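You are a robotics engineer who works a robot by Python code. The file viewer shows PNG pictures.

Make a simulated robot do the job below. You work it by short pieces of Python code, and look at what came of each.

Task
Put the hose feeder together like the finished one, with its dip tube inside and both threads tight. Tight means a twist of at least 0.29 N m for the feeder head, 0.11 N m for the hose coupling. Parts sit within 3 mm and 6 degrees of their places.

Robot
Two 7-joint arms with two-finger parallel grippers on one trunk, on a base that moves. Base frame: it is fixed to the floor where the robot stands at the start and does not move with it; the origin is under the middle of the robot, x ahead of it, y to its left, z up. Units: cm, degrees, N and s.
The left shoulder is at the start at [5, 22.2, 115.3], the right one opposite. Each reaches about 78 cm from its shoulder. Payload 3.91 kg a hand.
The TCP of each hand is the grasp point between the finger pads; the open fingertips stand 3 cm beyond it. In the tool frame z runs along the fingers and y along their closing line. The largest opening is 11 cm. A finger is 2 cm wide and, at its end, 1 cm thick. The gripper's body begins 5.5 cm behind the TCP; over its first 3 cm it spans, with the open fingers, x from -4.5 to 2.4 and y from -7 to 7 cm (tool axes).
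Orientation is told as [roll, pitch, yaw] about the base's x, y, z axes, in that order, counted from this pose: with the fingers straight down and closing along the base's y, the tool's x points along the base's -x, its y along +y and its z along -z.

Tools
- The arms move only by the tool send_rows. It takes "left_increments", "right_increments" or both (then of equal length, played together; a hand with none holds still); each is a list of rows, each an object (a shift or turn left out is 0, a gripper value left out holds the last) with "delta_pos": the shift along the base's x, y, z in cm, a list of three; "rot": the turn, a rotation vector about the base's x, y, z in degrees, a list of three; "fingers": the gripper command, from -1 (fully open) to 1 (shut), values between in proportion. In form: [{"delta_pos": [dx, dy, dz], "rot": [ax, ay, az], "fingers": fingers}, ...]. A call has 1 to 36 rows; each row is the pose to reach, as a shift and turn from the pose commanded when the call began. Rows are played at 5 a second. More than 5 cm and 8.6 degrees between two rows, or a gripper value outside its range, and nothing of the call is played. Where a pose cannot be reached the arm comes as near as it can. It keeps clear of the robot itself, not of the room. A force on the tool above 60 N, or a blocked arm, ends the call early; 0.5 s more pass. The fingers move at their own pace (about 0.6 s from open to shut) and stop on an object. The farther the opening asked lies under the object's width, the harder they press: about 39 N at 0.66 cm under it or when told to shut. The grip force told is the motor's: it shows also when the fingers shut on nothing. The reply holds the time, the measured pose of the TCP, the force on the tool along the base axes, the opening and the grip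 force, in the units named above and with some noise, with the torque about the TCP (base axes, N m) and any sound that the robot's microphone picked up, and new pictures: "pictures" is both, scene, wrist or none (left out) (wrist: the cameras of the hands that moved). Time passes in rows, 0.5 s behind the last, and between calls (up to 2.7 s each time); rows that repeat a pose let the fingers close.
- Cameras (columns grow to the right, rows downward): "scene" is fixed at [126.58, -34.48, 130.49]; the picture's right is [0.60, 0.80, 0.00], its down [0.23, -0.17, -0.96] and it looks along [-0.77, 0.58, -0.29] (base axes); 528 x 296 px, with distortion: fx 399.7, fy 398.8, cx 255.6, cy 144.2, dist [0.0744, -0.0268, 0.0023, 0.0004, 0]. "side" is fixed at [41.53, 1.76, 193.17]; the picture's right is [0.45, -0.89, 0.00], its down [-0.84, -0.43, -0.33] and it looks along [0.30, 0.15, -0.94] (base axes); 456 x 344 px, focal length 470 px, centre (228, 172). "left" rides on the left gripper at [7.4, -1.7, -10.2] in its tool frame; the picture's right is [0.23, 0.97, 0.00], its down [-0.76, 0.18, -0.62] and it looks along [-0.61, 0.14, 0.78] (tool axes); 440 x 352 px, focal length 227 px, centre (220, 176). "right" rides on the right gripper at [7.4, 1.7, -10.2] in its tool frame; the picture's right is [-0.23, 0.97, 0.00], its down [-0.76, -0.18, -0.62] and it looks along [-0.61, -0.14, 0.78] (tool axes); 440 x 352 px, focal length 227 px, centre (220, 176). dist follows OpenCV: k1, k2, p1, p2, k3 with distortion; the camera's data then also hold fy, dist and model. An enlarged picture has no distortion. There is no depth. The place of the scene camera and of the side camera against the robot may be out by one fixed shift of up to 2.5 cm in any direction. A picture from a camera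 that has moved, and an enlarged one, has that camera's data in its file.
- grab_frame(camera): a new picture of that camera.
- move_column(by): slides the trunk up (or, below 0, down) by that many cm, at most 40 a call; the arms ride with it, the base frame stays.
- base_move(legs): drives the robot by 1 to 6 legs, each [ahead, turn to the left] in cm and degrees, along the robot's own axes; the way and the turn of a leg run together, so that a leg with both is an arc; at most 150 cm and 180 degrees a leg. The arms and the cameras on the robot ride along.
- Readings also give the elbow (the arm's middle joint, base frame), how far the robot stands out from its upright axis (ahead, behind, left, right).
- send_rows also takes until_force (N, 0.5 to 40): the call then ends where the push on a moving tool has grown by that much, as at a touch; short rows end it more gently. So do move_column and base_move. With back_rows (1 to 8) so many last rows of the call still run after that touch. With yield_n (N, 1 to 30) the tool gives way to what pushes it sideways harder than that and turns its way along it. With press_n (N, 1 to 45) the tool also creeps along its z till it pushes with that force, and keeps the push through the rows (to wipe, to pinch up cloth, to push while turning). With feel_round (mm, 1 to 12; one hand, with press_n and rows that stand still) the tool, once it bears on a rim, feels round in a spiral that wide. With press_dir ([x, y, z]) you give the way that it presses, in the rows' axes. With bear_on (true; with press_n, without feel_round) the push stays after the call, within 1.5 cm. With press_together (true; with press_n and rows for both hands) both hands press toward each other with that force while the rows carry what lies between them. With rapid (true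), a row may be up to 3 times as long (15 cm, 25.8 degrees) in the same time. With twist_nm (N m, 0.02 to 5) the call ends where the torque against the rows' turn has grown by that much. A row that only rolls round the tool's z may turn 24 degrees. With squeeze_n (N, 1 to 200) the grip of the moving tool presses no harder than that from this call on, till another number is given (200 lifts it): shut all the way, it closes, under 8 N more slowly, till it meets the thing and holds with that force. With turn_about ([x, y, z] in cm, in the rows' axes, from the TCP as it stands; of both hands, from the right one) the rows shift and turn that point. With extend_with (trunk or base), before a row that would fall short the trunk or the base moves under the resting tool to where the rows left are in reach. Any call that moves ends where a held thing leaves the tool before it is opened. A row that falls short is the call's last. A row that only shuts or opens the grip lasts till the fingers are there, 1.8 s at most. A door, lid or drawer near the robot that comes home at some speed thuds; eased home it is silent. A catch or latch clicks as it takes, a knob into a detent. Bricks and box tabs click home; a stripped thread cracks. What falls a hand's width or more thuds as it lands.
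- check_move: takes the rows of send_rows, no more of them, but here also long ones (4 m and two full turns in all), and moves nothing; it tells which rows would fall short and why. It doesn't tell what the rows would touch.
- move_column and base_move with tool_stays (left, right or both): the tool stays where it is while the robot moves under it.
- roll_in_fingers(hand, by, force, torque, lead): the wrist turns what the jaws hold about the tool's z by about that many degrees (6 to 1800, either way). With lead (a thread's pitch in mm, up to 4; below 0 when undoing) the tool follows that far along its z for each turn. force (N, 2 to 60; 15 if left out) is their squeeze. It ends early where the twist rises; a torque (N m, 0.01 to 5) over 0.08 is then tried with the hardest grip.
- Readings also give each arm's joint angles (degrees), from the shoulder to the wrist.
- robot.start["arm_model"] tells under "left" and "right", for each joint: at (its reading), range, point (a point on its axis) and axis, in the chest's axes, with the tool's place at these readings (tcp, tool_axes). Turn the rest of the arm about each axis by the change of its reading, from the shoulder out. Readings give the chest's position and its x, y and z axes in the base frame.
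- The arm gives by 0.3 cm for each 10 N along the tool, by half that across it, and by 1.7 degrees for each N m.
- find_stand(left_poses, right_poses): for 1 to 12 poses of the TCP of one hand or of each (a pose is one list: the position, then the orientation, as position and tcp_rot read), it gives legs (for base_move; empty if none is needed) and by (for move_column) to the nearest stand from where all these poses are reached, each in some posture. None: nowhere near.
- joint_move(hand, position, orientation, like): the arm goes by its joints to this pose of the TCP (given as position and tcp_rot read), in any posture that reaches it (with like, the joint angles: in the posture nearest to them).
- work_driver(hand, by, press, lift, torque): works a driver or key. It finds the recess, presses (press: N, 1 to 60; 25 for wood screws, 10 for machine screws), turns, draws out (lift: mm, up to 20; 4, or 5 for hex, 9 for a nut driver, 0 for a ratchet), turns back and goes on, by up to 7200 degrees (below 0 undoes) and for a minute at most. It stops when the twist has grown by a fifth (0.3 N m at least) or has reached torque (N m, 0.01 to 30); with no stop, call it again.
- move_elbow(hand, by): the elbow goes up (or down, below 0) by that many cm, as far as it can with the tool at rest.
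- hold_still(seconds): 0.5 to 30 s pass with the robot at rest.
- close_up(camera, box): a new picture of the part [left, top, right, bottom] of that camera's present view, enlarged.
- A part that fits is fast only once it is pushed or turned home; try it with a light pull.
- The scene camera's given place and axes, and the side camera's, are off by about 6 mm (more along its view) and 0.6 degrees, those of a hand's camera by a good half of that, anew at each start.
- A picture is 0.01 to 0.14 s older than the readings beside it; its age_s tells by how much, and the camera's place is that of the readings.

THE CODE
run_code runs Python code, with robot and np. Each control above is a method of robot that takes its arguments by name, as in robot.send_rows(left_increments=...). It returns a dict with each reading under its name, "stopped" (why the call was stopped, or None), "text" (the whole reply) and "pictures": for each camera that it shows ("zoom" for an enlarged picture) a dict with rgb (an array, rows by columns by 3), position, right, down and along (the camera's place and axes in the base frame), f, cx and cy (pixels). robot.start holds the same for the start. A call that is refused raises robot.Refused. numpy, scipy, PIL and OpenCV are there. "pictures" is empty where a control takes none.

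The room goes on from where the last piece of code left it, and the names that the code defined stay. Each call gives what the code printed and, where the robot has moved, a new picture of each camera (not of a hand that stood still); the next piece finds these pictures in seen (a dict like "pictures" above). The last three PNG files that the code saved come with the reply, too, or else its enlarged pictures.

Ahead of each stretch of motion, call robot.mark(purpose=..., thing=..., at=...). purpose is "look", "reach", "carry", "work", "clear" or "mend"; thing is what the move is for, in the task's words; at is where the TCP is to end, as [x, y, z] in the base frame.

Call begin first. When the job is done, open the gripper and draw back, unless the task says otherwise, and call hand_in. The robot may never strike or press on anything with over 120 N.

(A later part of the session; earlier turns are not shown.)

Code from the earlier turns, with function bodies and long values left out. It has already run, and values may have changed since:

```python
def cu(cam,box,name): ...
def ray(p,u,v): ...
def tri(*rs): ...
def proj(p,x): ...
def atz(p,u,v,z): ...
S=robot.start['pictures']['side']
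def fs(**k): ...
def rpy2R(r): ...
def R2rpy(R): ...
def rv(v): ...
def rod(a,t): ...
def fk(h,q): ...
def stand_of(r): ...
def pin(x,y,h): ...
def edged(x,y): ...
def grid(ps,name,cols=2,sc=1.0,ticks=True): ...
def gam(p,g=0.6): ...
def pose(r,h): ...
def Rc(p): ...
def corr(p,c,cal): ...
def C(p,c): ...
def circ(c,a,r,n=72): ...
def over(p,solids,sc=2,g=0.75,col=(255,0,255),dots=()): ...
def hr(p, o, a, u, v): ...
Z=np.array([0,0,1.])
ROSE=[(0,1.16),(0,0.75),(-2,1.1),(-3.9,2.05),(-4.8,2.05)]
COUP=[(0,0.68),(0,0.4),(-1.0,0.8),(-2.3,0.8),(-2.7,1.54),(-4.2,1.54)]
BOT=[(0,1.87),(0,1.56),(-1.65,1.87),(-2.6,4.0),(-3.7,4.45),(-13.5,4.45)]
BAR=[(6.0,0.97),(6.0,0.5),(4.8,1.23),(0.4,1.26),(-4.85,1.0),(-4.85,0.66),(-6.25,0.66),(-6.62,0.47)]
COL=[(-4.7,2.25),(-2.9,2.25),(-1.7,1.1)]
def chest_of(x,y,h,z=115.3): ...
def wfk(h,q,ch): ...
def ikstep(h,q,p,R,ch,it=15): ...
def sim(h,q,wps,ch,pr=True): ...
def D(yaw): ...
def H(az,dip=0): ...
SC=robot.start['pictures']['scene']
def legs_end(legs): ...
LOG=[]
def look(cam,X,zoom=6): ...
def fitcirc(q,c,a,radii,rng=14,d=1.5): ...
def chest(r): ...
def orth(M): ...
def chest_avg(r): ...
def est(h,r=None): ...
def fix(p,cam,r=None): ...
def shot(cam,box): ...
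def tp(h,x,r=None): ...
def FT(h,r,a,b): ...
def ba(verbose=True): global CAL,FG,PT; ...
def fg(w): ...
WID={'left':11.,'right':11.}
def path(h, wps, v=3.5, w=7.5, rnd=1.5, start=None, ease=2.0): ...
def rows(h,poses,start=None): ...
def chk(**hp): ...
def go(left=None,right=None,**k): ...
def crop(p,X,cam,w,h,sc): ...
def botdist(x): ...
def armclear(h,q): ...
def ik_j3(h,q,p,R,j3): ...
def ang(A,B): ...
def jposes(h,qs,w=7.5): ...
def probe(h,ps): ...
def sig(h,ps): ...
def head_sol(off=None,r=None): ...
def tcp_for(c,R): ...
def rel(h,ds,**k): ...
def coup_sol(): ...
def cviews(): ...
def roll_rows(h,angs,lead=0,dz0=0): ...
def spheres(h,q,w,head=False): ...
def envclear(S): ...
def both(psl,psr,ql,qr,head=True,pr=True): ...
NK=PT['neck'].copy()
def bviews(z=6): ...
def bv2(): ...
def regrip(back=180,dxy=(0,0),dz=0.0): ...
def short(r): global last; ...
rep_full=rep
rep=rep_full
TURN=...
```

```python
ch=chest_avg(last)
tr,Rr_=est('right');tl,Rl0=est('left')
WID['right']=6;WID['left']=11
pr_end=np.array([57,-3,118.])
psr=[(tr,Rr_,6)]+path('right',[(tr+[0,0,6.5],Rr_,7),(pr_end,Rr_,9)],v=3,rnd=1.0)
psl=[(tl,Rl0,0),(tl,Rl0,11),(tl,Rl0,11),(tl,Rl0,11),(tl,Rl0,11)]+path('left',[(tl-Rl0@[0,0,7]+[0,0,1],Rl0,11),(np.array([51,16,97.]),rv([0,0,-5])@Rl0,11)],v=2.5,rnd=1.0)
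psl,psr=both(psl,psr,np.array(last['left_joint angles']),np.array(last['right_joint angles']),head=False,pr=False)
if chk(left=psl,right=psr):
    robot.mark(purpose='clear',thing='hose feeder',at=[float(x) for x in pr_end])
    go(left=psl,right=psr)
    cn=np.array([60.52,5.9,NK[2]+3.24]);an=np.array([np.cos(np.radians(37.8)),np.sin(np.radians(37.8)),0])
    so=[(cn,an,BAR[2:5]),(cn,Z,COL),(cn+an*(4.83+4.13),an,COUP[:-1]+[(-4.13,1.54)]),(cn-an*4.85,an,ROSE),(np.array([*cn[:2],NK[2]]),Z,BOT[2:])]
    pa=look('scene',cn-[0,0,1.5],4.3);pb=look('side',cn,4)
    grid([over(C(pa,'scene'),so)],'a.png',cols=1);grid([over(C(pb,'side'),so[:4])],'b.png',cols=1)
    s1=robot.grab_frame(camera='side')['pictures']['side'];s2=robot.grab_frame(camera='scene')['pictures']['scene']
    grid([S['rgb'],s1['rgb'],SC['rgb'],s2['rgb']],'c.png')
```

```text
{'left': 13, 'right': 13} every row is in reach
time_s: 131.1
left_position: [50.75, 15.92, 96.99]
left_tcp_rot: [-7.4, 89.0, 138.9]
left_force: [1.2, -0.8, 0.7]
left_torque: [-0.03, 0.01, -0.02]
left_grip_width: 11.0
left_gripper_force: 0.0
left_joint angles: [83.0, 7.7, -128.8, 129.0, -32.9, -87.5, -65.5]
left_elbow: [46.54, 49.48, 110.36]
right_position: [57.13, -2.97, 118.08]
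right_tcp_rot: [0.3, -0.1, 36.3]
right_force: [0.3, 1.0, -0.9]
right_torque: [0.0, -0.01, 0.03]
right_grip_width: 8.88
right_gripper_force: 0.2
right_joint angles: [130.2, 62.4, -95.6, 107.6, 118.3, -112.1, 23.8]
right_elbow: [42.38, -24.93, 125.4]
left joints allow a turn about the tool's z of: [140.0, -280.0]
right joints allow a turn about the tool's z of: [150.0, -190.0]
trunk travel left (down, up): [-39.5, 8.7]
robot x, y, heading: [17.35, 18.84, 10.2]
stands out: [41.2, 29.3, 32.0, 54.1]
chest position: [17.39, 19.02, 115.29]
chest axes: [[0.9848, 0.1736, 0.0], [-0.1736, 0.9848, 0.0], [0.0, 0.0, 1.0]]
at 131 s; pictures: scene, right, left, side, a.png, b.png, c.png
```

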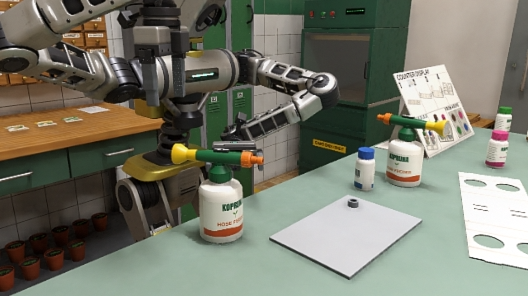

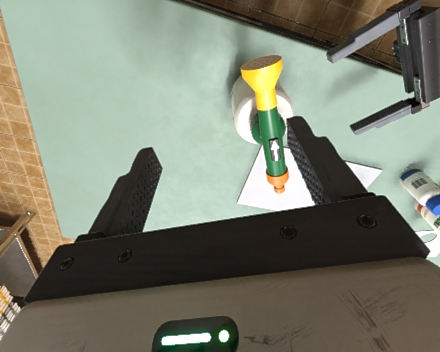

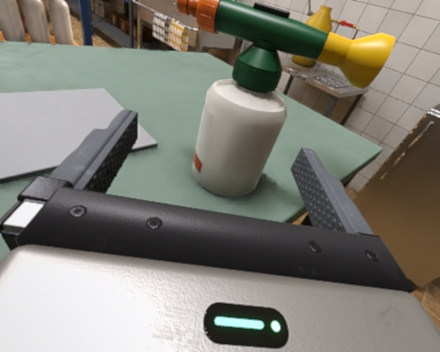

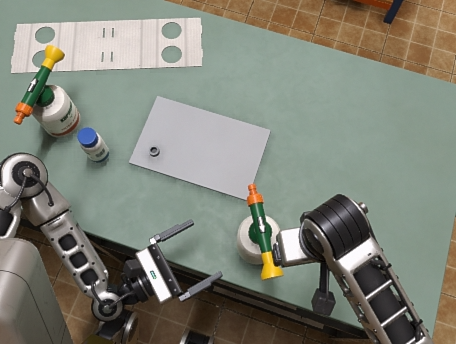

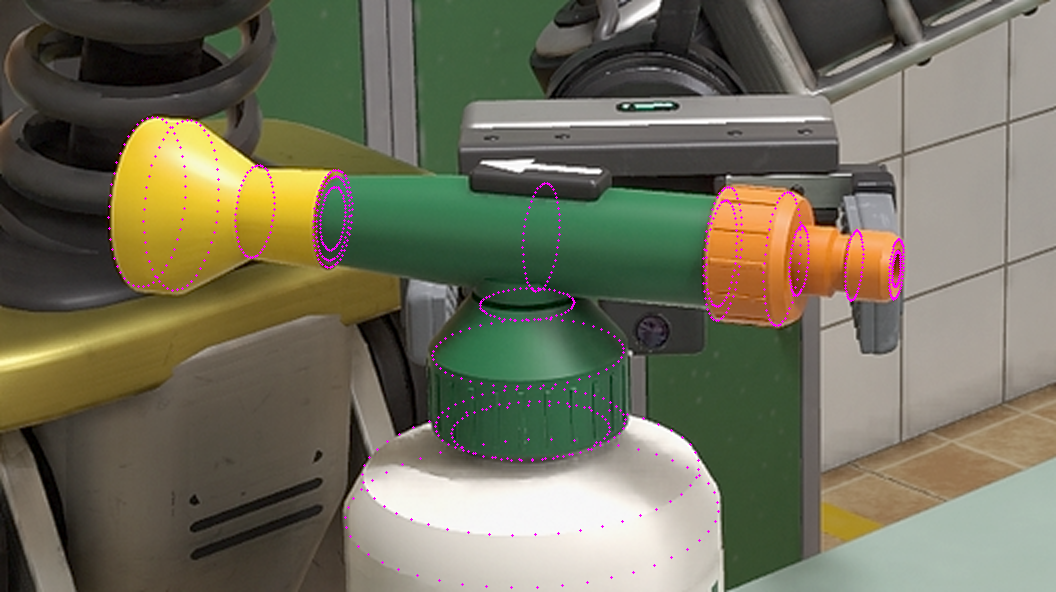

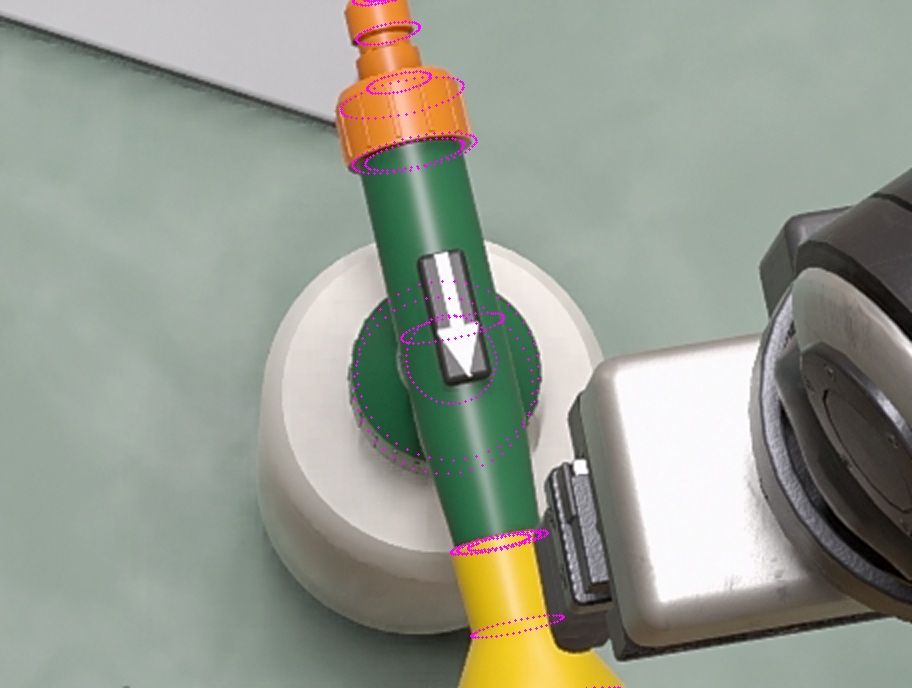

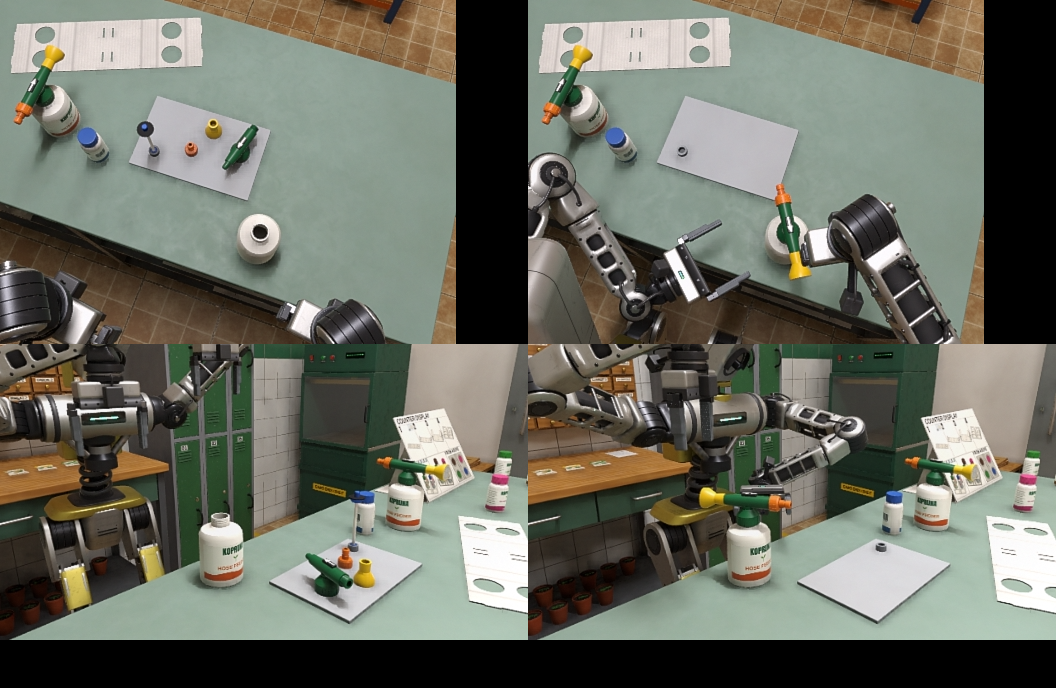

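Request:
hand_in()

```text
Handed in.
```

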